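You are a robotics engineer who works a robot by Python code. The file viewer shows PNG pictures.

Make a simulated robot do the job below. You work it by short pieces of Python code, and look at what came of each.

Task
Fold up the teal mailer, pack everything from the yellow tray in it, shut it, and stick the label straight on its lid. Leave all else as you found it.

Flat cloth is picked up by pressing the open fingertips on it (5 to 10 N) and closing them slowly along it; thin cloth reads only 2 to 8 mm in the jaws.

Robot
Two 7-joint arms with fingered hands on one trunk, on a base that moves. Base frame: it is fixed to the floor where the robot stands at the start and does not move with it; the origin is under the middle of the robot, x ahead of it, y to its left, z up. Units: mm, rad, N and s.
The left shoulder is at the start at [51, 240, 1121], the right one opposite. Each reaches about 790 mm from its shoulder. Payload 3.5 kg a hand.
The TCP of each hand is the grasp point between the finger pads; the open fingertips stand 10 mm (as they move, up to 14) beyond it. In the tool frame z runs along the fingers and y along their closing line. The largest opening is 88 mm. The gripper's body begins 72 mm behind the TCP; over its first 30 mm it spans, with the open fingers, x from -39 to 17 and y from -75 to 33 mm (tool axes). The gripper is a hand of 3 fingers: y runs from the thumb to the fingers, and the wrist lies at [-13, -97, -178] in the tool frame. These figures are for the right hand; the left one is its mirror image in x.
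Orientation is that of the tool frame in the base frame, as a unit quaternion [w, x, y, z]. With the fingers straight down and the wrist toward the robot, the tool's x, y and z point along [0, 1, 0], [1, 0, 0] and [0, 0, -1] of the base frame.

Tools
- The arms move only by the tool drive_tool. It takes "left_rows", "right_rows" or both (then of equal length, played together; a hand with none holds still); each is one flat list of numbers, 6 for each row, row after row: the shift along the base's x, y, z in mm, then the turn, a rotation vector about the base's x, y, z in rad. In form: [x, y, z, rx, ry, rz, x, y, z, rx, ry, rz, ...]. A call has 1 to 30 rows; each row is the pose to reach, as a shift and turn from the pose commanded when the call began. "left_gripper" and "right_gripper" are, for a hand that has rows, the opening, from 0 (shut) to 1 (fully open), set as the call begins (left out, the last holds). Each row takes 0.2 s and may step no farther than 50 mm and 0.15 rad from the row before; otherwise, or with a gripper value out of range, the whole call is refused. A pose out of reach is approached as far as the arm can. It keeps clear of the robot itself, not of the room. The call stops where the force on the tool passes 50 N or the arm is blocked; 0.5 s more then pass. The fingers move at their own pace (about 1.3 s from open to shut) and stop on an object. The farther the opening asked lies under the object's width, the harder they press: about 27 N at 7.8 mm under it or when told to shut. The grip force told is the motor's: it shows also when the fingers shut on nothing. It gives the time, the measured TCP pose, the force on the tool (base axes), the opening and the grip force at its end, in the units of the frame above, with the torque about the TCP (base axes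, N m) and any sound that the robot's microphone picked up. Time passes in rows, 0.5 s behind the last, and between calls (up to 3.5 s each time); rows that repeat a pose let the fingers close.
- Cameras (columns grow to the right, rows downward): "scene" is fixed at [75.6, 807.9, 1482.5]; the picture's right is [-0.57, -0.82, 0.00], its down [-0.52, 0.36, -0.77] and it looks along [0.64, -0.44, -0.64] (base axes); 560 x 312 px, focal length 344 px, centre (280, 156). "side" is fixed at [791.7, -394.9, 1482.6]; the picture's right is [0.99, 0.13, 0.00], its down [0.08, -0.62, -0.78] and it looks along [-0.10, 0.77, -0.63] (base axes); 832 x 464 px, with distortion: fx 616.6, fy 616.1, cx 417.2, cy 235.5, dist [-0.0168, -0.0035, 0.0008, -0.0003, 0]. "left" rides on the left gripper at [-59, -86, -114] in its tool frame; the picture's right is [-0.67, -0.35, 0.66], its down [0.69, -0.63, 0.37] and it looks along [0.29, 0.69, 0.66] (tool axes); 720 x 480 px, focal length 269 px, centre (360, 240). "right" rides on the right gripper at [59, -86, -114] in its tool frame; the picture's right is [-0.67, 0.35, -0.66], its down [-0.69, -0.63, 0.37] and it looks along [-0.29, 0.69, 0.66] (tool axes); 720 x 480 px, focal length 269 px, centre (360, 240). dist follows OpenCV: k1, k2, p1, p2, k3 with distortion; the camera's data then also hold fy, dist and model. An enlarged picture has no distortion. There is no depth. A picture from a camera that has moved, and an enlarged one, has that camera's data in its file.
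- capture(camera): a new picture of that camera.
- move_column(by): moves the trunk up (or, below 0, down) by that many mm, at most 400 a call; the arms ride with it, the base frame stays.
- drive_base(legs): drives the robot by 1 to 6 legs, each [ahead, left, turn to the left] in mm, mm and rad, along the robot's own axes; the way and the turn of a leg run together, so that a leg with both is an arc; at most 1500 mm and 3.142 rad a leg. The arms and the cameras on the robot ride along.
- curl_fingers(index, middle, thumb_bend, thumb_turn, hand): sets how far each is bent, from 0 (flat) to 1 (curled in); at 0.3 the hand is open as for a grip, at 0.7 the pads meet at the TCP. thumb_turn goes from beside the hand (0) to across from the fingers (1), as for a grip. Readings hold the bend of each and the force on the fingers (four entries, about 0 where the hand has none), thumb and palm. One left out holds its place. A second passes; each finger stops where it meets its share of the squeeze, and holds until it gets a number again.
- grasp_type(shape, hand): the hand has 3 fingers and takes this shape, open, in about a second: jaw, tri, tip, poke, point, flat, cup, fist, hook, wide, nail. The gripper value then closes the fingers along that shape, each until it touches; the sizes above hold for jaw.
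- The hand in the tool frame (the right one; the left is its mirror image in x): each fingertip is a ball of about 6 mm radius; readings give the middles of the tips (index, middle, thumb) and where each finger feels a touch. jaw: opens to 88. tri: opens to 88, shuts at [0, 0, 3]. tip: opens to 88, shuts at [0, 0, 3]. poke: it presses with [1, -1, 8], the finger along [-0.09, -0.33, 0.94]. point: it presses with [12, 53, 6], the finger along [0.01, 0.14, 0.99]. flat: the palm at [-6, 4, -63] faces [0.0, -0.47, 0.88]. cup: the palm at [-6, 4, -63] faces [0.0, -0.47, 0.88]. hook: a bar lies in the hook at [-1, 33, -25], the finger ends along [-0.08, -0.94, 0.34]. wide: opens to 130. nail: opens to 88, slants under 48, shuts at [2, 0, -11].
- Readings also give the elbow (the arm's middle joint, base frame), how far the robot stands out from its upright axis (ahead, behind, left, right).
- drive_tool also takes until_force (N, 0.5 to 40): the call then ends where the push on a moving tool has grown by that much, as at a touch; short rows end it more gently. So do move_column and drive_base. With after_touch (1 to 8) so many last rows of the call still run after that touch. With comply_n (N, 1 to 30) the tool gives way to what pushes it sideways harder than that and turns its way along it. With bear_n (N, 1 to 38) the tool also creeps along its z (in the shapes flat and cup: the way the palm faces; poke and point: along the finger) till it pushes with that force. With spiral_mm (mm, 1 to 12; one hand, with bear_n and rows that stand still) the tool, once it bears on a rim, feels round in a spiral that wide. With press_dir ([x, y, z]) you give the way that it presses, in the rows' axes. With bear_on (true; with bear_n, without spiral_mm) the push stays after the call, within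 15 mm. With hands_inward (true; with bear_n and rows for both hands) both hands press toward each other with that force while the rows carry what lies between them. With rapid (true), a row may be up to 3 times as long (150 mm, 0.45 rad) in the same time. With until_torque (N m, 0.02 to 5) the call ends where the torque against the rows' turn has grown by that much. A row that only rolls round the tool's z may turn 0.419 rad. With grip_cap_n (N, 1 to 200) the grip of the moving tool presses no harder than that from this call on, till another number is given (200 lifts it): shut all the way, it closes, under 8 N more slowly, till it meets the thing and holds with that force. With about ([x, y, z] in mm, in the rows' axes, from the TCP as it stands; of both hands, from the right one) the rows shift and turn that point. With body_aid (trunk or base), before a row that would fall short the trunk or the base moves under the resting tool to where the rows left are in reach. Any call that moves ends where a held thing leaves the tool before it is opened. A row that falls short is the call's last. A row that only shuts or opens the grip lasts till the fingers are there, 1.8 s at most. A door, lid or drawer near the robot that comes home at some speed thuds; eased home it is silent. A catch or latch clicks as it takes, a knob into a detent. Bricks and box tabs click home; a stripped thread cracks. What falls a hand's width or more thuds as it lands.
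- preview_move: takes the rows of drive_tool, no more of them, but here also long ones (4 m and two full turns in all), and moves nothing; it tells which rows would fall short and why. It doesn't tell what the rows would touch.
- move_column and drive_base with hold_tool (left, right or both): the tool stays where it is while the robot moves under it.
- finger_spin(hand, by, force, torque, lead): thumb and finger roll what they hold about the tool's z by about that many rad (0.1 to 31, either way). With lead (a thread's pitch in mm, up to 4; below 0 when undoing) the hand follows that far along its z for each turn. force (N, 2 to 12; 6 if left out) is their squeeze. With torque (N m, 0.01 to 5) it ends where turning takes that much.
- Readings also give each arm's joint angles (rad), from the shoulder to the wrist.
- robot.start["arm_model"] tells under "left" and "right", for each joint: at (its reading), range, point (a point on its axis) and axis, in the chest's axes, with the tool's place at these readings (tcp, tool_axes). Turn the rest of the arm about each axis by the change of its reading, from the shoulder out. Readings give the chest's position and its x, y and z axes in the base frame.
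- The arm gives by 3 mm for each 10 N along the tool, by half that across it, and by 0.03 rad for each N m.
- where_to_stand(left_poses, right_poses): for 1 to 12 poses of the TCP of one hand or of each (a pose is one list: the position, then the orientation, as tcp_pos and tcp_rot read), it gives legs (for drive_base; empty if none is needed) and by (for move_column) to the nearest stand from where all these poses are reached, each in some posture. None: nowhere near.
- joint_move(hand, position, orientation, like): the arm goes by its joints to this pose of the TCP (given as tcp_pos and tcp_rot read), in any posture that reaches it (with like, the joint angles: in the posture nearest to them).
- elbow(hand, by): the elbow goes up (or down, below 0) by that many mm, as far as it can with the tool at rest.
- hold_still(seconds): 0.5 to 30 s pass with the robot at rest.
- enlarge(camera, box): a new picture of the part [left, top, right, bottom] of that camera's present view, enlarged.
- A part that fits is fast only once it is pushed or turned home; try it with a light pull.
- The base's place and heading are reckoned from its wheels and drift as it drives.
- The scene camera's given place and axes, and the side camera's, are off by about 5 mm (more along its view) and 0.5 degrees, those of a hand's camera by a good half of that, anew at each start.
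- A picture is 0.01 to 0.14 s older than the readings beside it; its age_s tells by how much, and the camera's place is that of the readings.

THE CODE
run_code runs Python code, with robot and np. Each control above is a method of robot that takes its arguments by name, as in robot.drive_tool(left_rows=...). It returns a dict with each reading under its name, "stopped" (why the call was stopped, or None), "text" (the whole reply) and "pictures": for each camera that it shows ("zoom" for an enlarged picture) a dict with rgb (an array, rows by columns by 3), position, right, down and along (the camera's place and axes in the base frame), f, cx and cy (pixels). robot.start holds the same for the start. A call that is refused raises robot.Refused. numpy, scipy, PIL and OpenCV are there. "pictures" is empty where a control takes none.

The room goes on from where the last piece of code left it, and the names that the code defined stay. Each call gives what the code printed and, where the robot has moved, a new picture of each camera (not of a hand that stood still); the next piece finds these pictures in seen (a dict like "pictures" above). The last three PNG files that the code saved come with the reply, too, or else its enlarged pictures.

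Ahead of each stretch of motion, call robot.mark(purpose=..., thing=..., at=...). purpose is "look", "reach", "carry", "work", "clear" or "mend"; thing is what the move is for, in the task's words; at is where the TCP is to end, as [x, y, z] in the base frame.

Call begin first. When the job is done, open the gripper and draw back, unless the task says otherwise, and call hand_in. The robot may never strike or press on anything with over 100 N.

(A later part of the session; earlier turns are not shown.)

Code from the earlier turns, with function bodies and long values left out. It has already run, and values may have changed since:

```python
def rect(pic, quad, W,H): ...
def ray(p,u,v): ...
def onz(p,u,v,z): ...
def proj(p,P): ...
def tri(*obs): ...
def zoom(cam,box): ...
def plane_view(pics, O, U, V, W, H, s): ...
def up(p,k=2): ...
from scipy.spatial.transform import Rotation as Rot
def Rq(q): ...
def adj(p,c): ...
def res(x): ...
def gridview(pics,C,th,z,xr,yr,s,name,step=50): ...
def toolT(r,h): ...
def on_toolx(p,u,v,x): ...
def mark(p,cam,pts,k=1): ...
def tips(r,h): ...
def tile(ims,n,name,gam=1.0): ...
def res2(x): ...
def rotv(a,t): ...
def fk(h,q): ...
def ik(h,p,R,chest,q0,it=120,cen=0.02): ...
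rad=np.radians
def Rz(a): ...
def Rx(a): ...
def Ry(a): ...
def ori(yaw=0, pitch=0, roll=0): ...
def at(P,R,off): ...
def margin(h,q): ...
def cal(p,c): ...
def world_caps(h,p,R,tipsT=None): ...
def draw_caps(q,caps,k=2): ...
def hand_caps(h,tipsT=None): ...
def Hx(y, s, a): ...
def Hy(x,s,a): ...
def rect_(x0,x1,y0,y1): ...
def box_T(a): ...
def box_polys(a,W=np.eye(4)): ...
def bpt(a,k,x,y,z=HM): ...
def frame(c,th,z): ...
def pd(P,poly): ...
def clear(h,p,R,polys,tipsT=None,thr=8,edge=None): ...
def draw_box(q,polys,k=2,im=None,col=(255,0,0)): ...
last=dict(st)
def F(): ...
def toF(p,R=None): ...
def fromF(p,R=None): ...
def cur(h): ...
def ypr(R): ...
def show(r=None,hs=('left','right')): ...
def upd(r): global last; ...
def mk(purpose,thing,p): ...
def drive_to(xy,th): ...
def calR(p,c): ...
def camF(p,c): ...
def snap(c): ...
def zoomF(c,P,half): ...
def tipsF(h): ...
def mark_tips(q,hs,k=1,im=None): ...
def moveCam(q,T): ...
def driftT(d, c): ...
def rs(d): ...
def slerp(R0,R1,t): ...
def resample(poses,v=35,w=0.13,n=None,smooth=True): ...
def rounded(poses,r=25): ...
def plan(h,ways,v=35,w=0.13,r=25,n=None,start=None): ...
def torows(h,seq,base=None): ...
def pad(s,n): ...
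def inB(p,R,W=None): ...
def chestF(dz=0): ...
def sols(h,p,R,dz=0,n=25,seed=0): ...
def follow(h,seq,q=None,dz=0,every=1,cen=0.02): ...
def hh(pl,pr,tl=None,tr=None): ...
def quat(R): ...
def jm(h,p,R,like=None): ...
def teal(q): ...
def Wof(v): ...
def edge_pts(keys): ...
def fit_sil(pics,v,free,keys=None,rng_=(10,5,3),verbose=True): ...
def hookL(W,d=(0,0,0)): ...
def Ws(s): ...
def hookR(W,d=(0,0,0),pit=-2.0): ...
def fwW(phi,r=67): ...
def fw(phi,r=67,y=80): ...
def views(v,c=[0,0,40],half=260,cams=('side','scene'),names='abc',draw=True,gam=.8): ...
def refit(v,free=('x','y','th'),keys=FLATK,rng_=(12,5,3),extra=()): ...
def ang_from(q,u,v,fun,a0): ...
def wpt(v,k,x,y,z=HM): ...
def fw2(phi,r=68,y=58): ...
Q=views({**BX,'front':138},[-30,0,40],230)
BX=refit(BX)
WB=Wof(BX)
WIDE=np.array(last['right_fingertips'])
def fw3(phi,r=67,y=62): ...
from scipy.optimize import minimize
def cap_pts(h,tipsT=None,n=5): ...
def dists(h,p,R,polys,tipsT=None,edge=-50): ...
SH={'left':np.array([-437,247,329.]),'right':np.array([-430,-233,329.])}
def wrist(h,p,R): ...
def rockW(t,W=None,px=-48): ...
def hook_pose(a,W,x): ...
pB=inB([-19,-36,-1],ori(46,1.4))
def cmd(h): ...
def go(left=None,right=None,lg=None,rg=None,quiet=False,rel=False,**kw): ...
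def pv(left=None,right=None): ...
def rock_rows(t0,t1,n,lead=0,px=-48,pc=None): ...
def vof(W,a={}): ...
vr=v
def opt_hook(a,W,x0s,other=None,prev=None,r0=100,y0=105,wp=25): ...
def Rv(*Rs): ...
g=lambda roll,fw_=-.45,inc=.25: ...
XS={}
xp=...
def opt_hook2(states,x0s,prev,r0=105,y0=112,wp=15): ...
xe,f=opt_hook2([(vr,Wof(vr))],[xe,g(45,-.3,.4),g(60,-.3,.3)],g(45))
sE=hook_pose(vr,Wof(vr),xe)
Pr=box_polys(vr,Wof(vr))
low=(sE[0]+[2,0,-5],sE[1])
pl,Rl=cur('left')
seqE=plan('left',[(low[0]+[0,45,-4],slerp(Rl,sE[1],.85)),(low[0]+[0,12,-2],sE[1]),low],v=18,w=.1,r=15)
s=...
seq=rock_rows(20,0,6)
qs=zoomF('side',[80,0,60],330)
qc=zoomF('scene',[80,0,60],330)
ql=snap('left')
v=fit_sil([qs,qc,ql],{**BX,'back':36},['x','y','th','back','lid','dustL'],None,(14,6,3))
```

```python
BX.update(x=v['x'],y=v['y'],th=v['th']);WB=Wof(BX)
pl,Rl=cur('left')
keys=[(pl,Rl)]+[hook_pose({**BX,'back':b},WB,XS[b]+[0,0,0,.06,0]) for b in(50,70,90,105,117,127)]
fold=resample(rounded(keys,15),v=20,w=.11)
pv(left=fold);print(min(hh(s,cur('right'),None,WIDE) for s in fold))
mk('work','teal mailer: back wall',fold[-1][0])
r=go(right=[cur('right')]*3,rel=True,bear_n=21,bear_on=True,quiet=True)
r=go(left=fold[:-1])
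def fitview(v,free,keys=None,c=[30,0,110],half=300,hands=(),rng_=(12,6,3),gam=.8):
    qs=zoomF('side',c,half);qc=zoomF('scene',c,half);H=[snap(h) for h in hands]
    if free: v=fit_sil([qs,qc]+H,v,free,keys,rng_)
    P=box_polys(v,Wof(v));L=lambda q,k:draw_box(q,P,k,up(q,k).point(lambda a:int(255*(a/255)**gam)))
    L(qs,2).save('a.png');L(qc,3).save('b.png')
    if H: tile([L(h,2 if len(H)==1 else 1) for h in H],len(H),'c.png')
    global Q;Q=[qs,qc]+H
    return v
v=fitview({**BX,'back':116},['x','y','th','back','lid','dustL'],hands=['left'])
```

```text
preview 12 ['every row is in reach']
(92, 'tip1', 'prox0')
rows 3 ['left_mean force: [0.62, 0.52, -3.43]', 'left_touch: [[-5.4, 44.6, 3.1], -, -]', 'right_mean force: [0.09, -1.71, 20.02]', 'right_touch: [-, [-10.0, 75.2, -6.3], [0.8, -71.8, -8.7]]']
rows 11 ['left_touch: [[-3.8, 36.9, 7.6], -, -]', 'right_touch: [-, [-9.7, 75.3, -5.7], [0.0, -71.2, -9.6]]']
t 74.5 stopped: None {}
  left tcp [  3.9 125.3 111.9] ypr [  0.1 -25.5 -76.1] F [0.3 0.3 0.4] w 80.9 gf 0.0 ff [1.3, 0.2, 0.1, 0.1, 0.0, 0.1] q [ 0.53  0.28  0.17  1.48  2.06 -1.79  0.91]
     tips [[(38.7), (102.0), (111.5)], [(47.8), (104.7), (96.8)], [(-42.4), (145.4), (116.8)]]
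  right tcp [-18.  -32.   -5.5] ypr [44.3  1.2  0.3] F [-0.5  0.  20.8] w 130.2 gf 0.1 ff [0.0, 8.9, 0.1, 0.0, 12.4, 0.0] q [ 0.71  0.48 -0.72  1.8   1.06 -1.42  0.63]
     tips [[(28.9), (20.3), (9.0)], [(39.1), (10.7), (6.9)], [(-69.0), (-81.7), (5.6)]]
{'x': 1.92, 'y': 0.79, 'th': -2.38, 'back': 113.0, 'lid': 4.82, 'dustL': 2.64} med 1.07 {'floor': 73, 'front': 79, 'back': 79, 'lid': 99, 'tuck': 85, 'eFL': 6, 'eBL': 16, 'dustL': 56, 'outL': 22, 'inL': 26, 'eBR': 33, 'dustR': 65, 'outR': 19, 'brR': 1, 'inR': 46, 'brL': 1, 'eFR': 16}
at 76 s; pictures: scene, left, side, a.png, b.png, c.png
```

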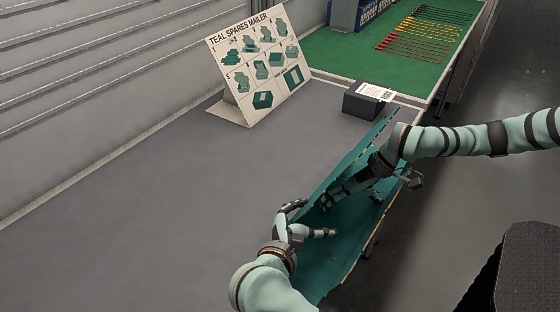

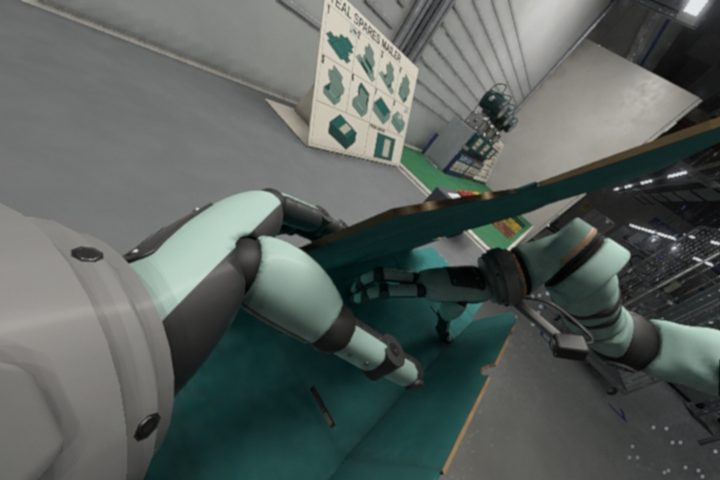

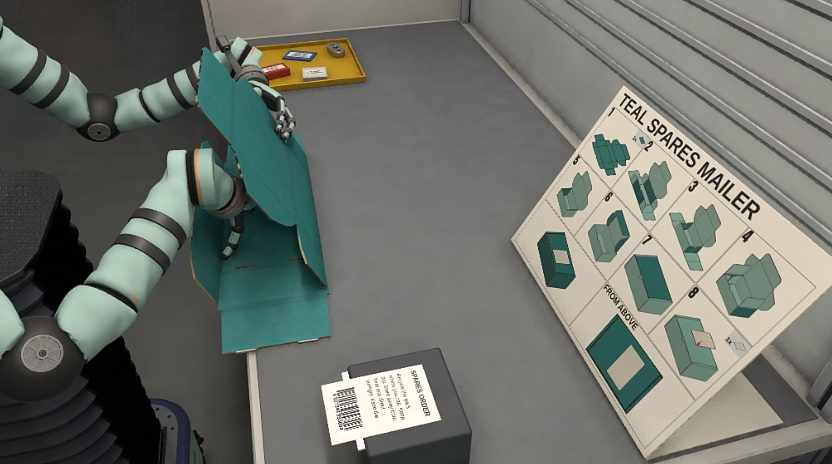

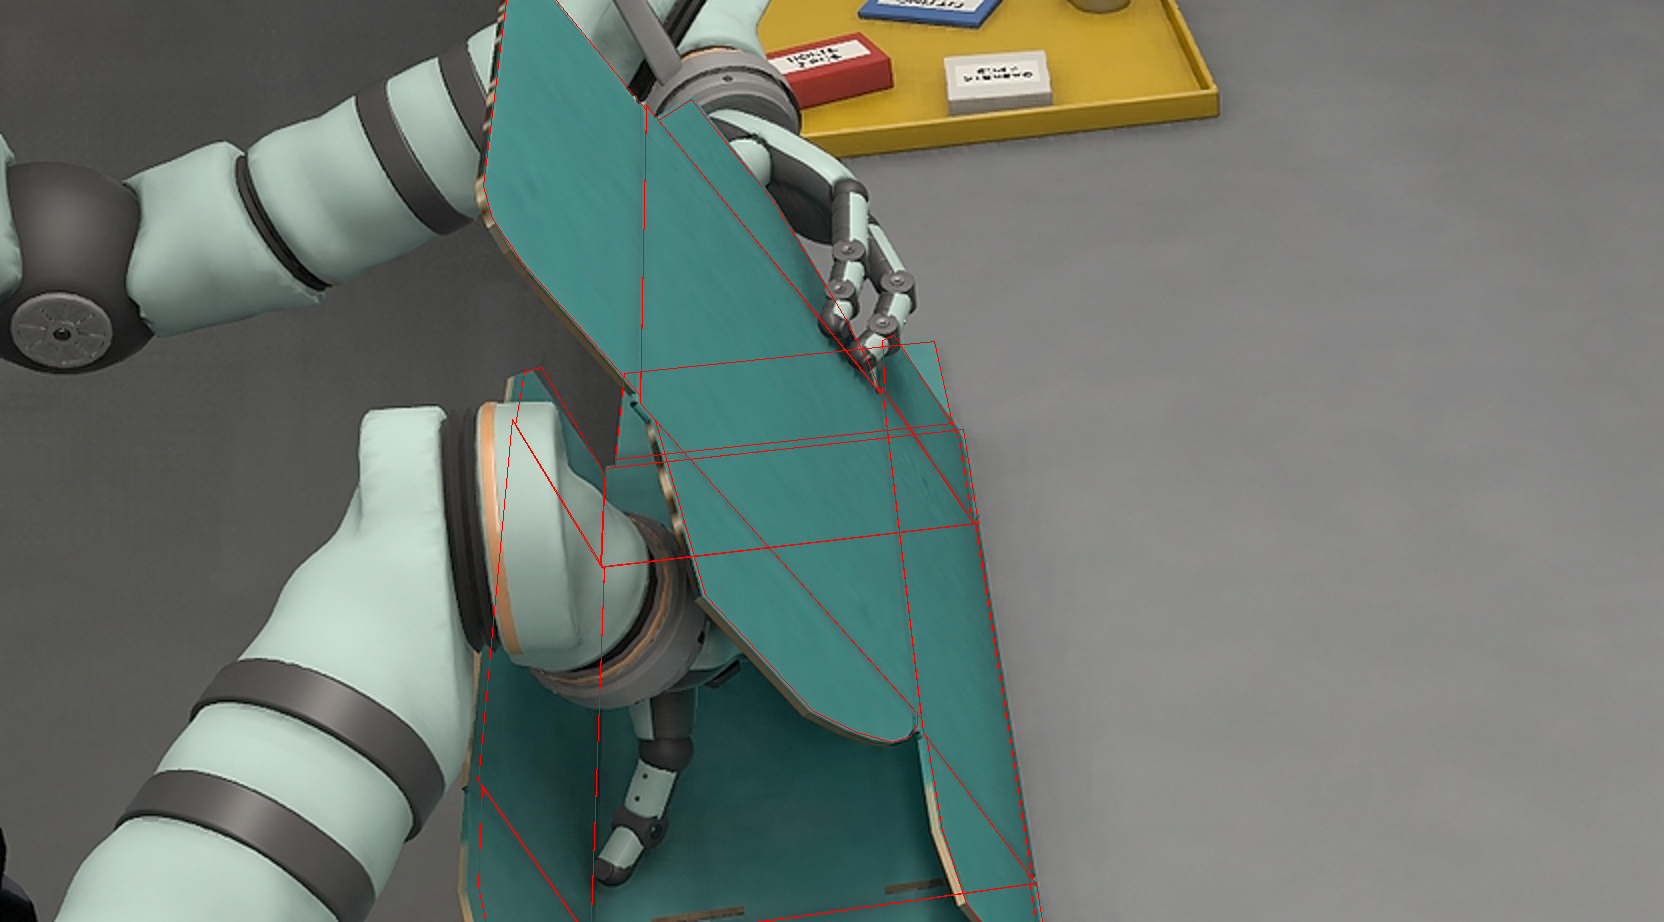

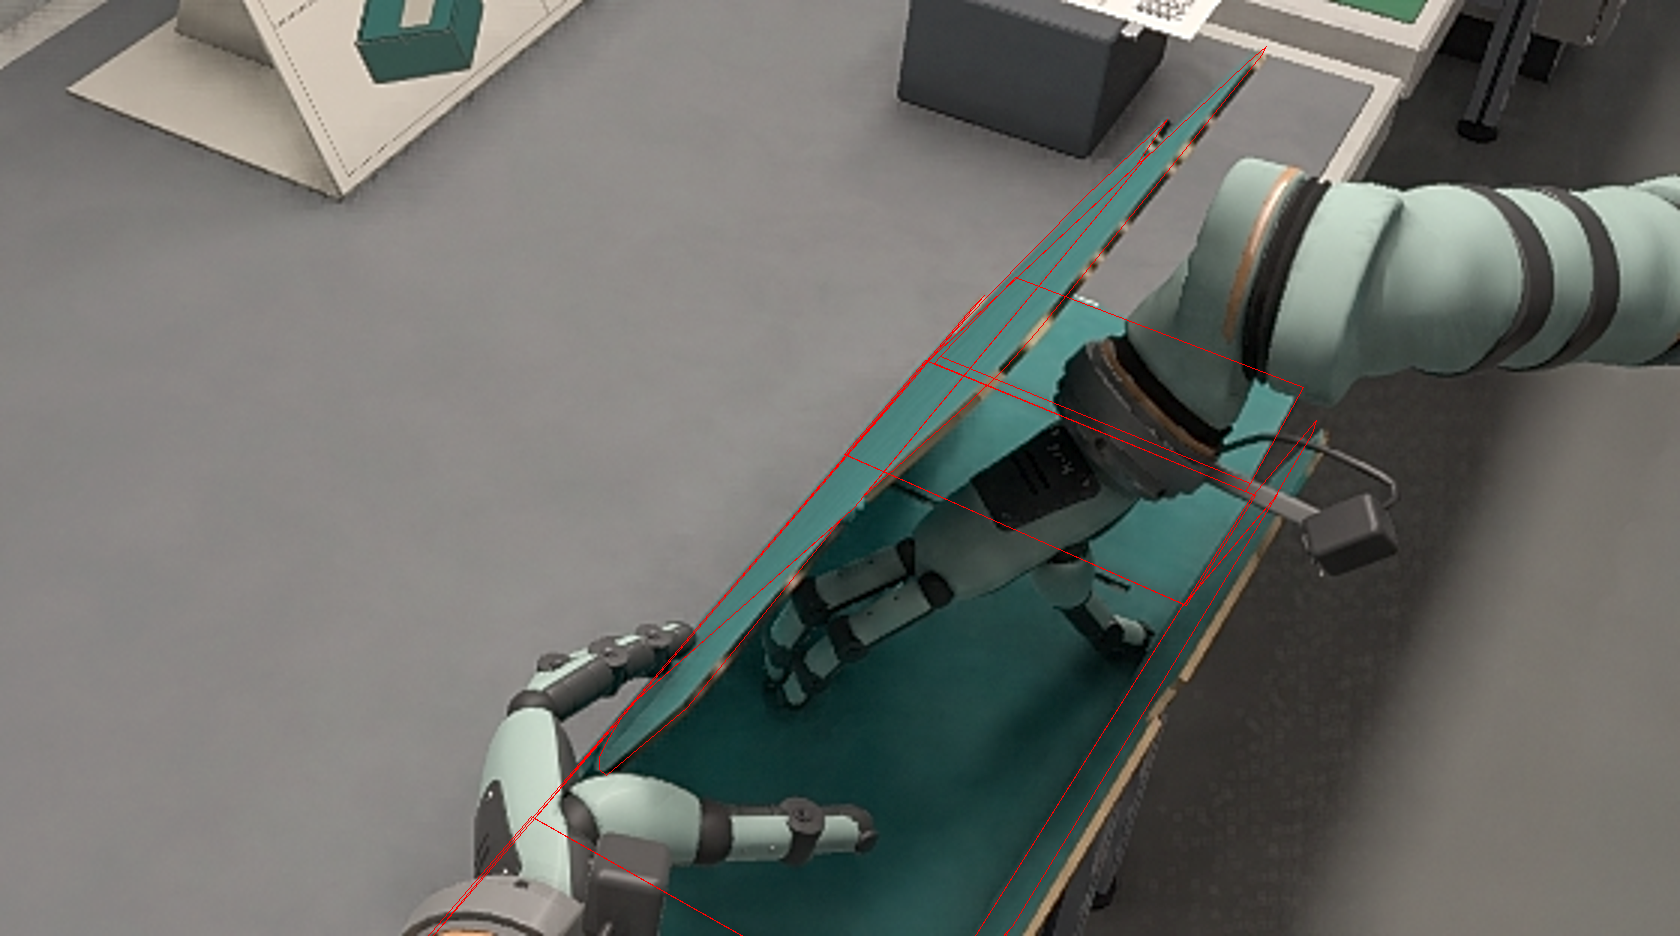

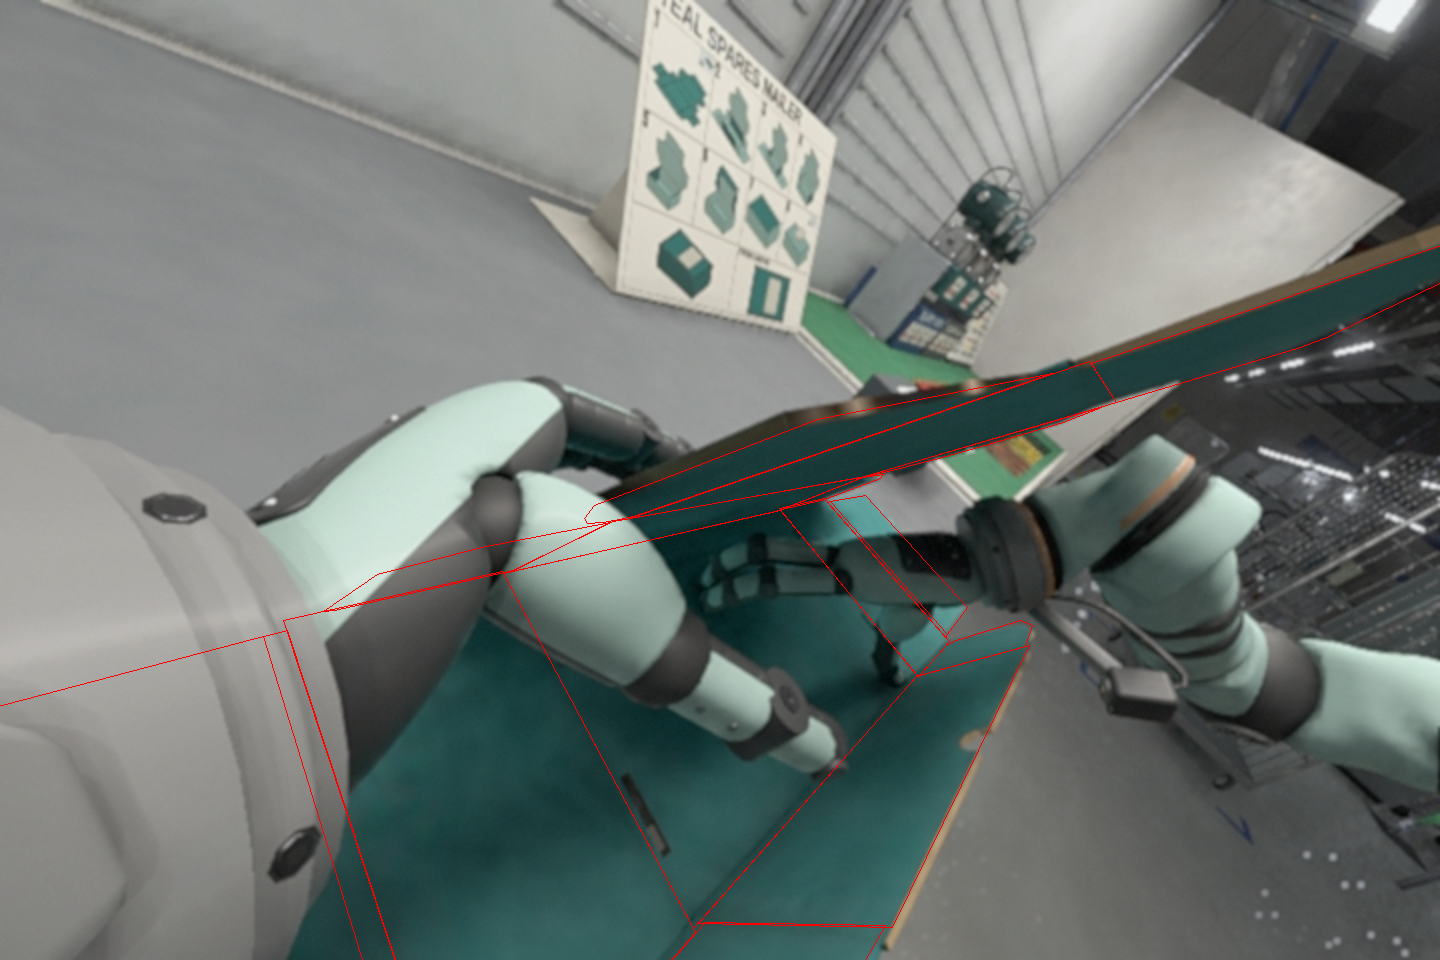

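```python
BX.update(x=v['x'],y=v['y'],th=v['th']);WB=Wof(BX)
pl,Rl=cur('left');hinge=wpt(BX,'floor',77,105);ax=WB[:3,1];tp=tipsF('left')[0]
def orbit(p,R,ref,c,ax,deg,turn=0.):
    M=rotv(ax,rad(deg));R2=rotv(ax,rad(deg*turn))@R;return (c+M@(ref-c)-R2@R.T@(ref-p),R2)
seq=[orbit(pl,Rl,tp,hinge,ax,-d,.3) for d in(4,8,12)]
for s,b in zip(seq,(117,121,125)): print(clear('left',*s,box_polys({**BX,'back':b,'lid':5},WB),np.array(last['left_fingertips']),thr=8))
r=go(left=seq+[seq[-1]]*2)
r=upd(robot.hold_still(seconds=3));show(r);print([l for l in r['text'].split('\n') if 'mean' in l])
v=fitview({**BX,'back':125,'lid':5},['back','lid'],['lid','tuck','dustL','dustR','eBR'],hands=['left'])
```

```text
{'lid:tip0': -2.0, 'lid:tip1': -1.8, 'dustL:tip1': -0.4, 'dustL:tip0': -0.0, 'dustL:mid0': 1.5, 'lid:mid0': 3.6, 'dustL:prox0': 7.3, 'dustL:mid1': 7.8}
{'lid:tip1': -2.7, 'lid:tip0': -2.0, 'dustL:tip1': -1.1, 'dustL:tip0': 0.0, 'dustL:mid0': 1.6, 'lid:mid0': 3.7, 'dustL:mid1': 6.8, 'dustL:thenar': 7.2, 'dustL:prox0': 7.6}
{'lid:tip1': -3.5, 'lid:tip0': -2.0, 'dustL:tip1': -1.7, 'dustL:tip0': 0.0, 'dustL:mid0': 1.7, 'lid:mid0': 3.8, 'dustL:mid1': 5.7, 'dustL:thenar': 5.9, 'lid:mid1': 7.2, 'dustL:prox0': 7.8}
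rows 5 ['left_mean force: [5.33, 2.69, 3.55]', 'left_touch: [[-3.6, 41.0, 4.8], [10.8, 47.1, 4.4], -]', 'right_mean force: [-0.15, 2.41, 21.09]', 'right_touch: [-, [-8.6, 75.9, -6.3], [0.9, -70.6, -9.2]]', 'the right wrist leant on something, up to 7 N']
t 80.3 stopped: None {}
  left tcp [-16.9 126.7  99.2] ypr [-15.1  -9.4 -75.9] F [ 7.2 -0.4  2.8] w 80.2 gf 0.1 ff [4.9, 2.9, 0.1, 0.1, 0.0, 0.0] q [ 0.45  0.25  0.18  1.57  2.05 -1.78  0.83]
     tips [[(20.7), (104.4), (100.9)], [(29.4), (105.4), (87.5)], [(-64.4), (146.8), (100.4)]]
  right tcp [-18.7 -32.3  -3.9] ypr [44.1  1.6  0.2] F [ 0.8  3.6 20.9] w 129.7 gf 0.2 ff [0.0, 9.1, 0.0, 0.0, 11.6, 0.0] q [ 0.71  0.48 -0.72  1.8   1.06 -1.42  0.63]
     tips [[(28.3), (19.8), (11.0)], [(38.5), (10.3), (8.9)], [(-70.7), (-81.3), (7.1)]]
t 83.7 stopped: None {}
  left tcp [-16.6 126.9  99.2] ypr [-14.6  -9.9 -75.9] F [ 7.1 -1.4  1.9] w 79.9 gf 0.0 ff [4.1, 3.8, 0.1, 0.0, 0.1, 0.0] q [ 0.45  0.25  0.18  1.57  2.06 -1.78  0.84]
     tips [[(19.3), (104.6), (101.6)], [(28.3), (106.2), (87.5)], [(-64.1), (147.0), (100.5)]]
  right tcp [-18.2 -33.6  -4.5] ypr [44.4  1.4  0.4] F [-0.8  5.4 22.4] w 130.3 gf 0.1 ff [0.0, 10.0, 0.0, 0.1, 12.4, 0.1] q [ 0.71  0.48 -0.72  1.8   1.06 -1.42  0.63]
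     tips [[(28.6), (18.8), (10.3)], [(39.1), (10.0), (9.3)], [(-69.4), (-83.3), (6.7)]]
['left_mean force: [7.21, 3.24, 2.08]', 'right_mean force: [-2.06, 4.25, 21.49]']
{'back': 124.26, 'lid': 3.36} med 1.34 {'lid': 40, 'dustL': 30, 'eBR': 33, 'dustR': 22}
at 86 s; pictures: scene, left, side, a.png, b.png, c.png
```

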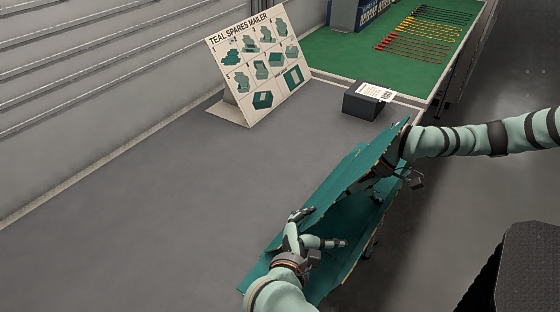

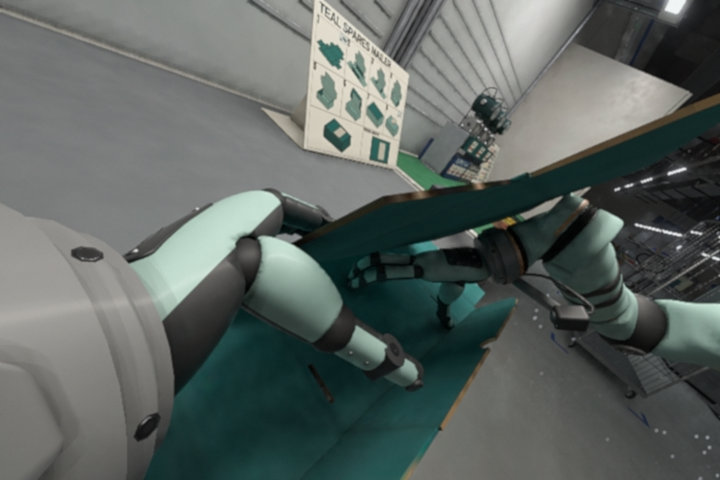

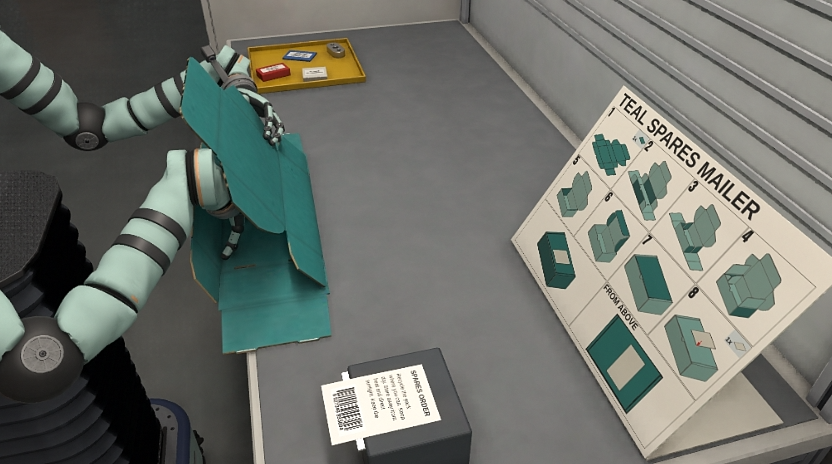

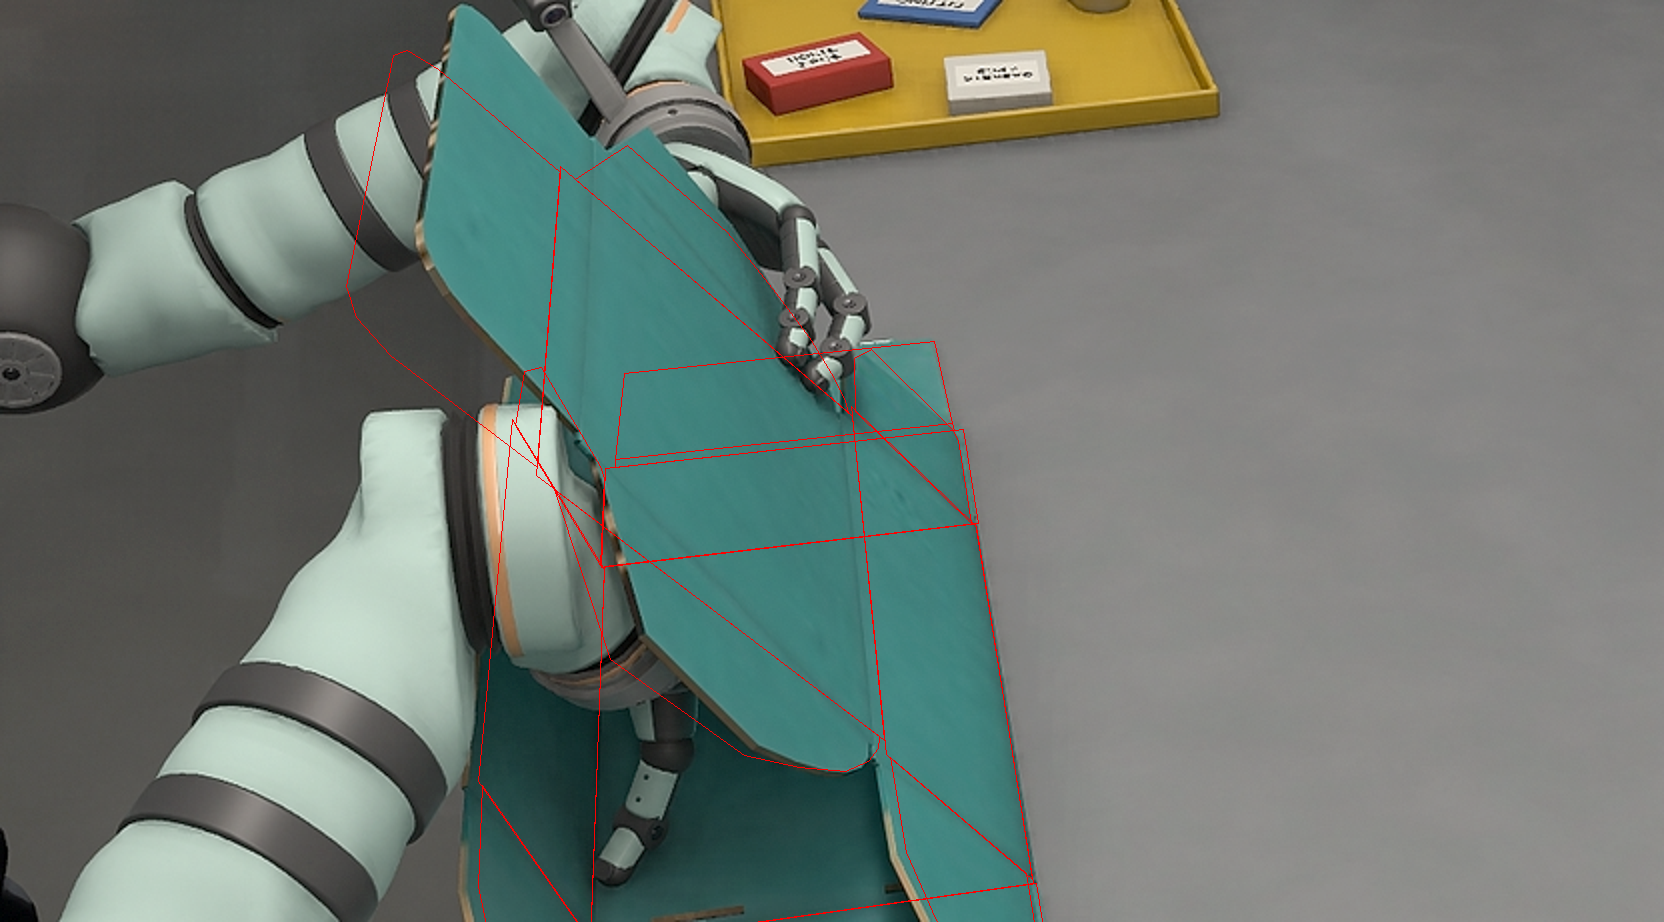

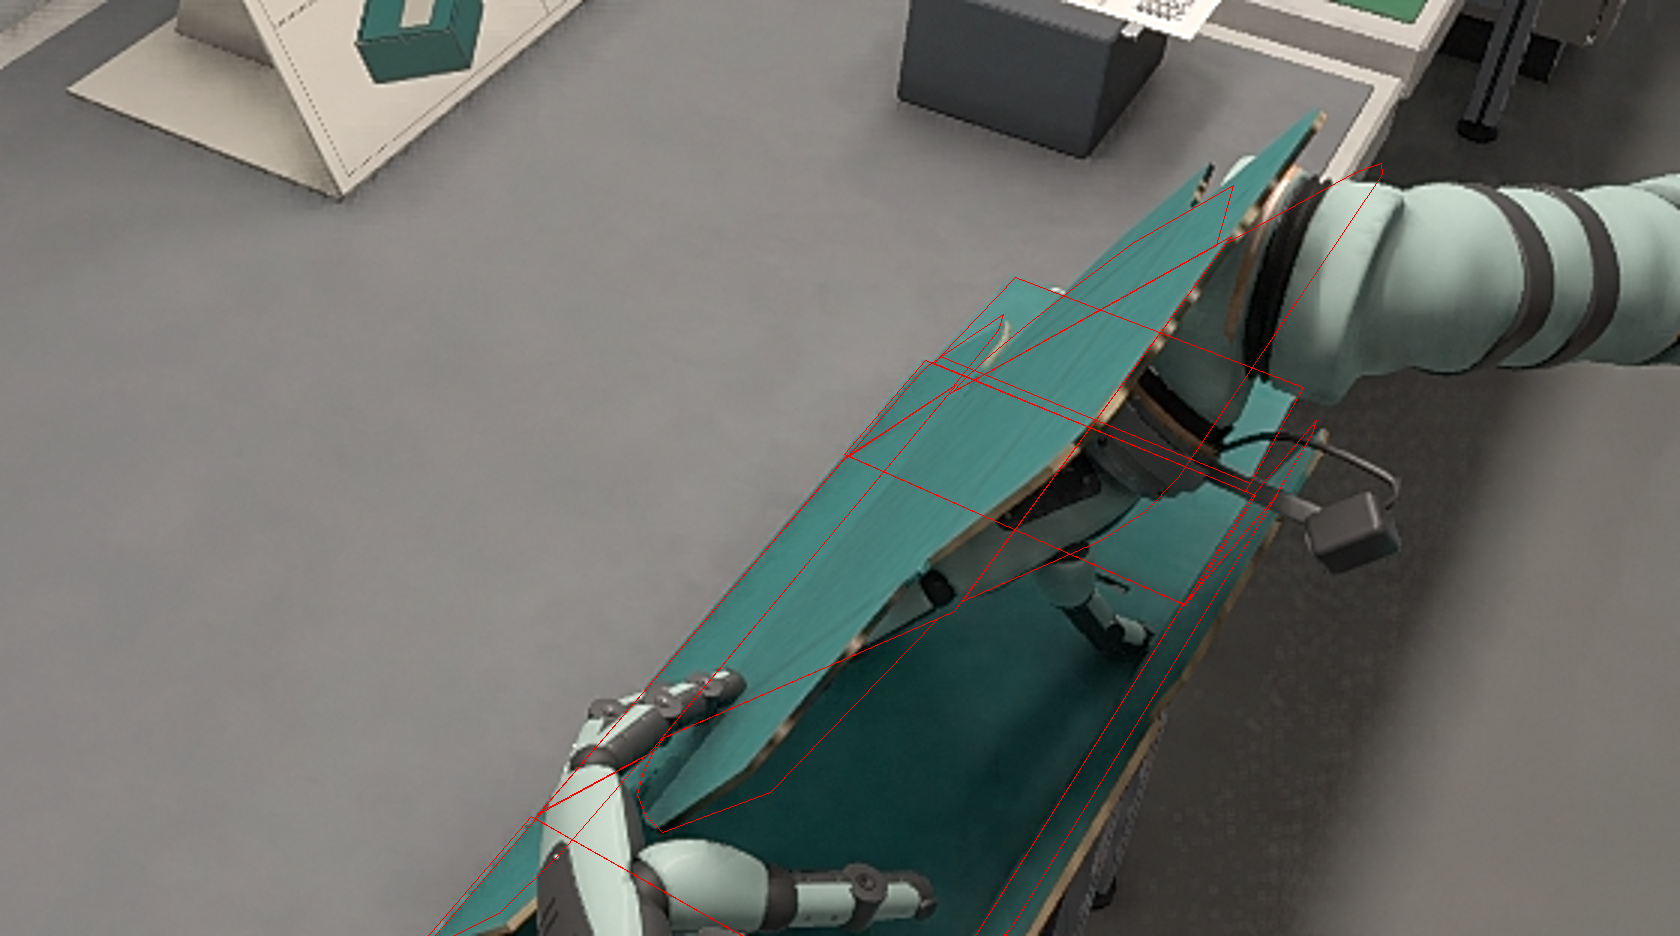

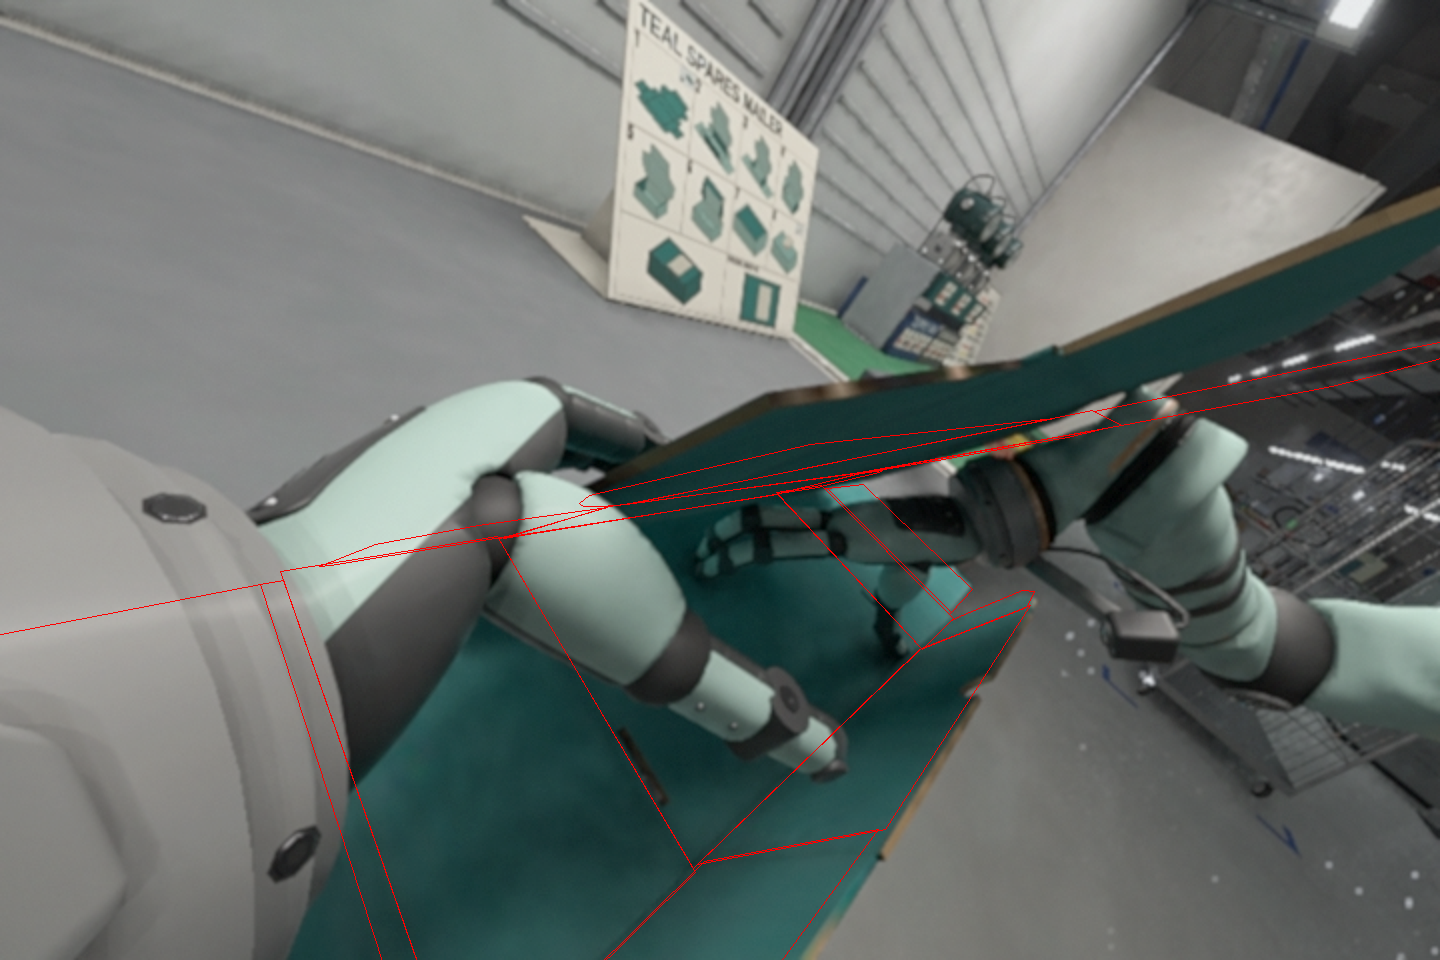

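```python
pl,Rl=cur('left')
keys=[(pl,Rl)]+[hook_pose({**BX,'back':b},WB,XS[k]+[0,0,0,.1,dy]) for b,k,dy in((105,105,0),(90,90,0),(72,70,.05),(54,50,.1))]
seq=resample(rounded(keys,15),v=22,w=.12)
pv(left=seq)
mk('clear','teal mailer: back wall',seq[-1][0])
r=go(left=seq)
v=fitview({**BX,'front':70,'back':62,'lid':-2},['x','y','th','back','lid','front','dustL'],c=[60,0,110],hands=['left'],rng_=(20,10,5,3))
```

```text
preview 9 ['every row is in reach']
rows 9 ['right_touch: [-, [-9.4, 74.7, -6.1], [0.4, -69.6, -7.9]]', 'the right wrist leant on something, up to 11 N']
t 91.3 stopped: None {}
  left tcp [107.2 135.3  98.9] ypr [  88.4 -107.8  -56.6] F [ 0.9  0.7 -0.8] w 81.5 gf 0.0 ff [0.0, 0.1, 0.0, 0.1, 0.1, 0.1] q [ 0.83  0.34  0.13  0.83  2.13 -1.68  1.12]
     tips [[(147.9), (116.5), (77.9)], [(140.0), (116.3), (66.1)], [(67.6), (150.9), (125.2)]]
  right tcp [-17.9 -33.7  -4.3] ypr [44.6  1.3  0.3] F [-1.4  2.5 21. ] w 130.3 gf 0.1 ff [0.0, 9.2, 0.1, 0.1, 11.9, 0.0] q [ 0.71  0.48 -0.72  1.79  1.06 -1.41  0.62]
     tips [[(28.6), (18.9), (10.3)], [(38.5), (9.6), (8.7)], [(-69.1), (-83.2), (6.7)]]
{'x': 2.16, 'y': -2.22, 'th': -2.4, 'back': 196.06, 'lid': 0.64, 'front': 70.13, 'dustL': -108.34} med 0.66 {'floor': 91, 'front': 36, 'back': 91, 'lid': 19, 'eFL': 1, 'eBL': 23, 'dustL': 2, 'outL': 24, 'inL': 17, 'eFR': 10, 'outR': 31, 'eBR': 24, 'inR': 41, 'brL': 2, 'dustR': 3, 'brR': 5}
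at 93 s; pictures: scene, left, side, a.png, b.png, c.png
```

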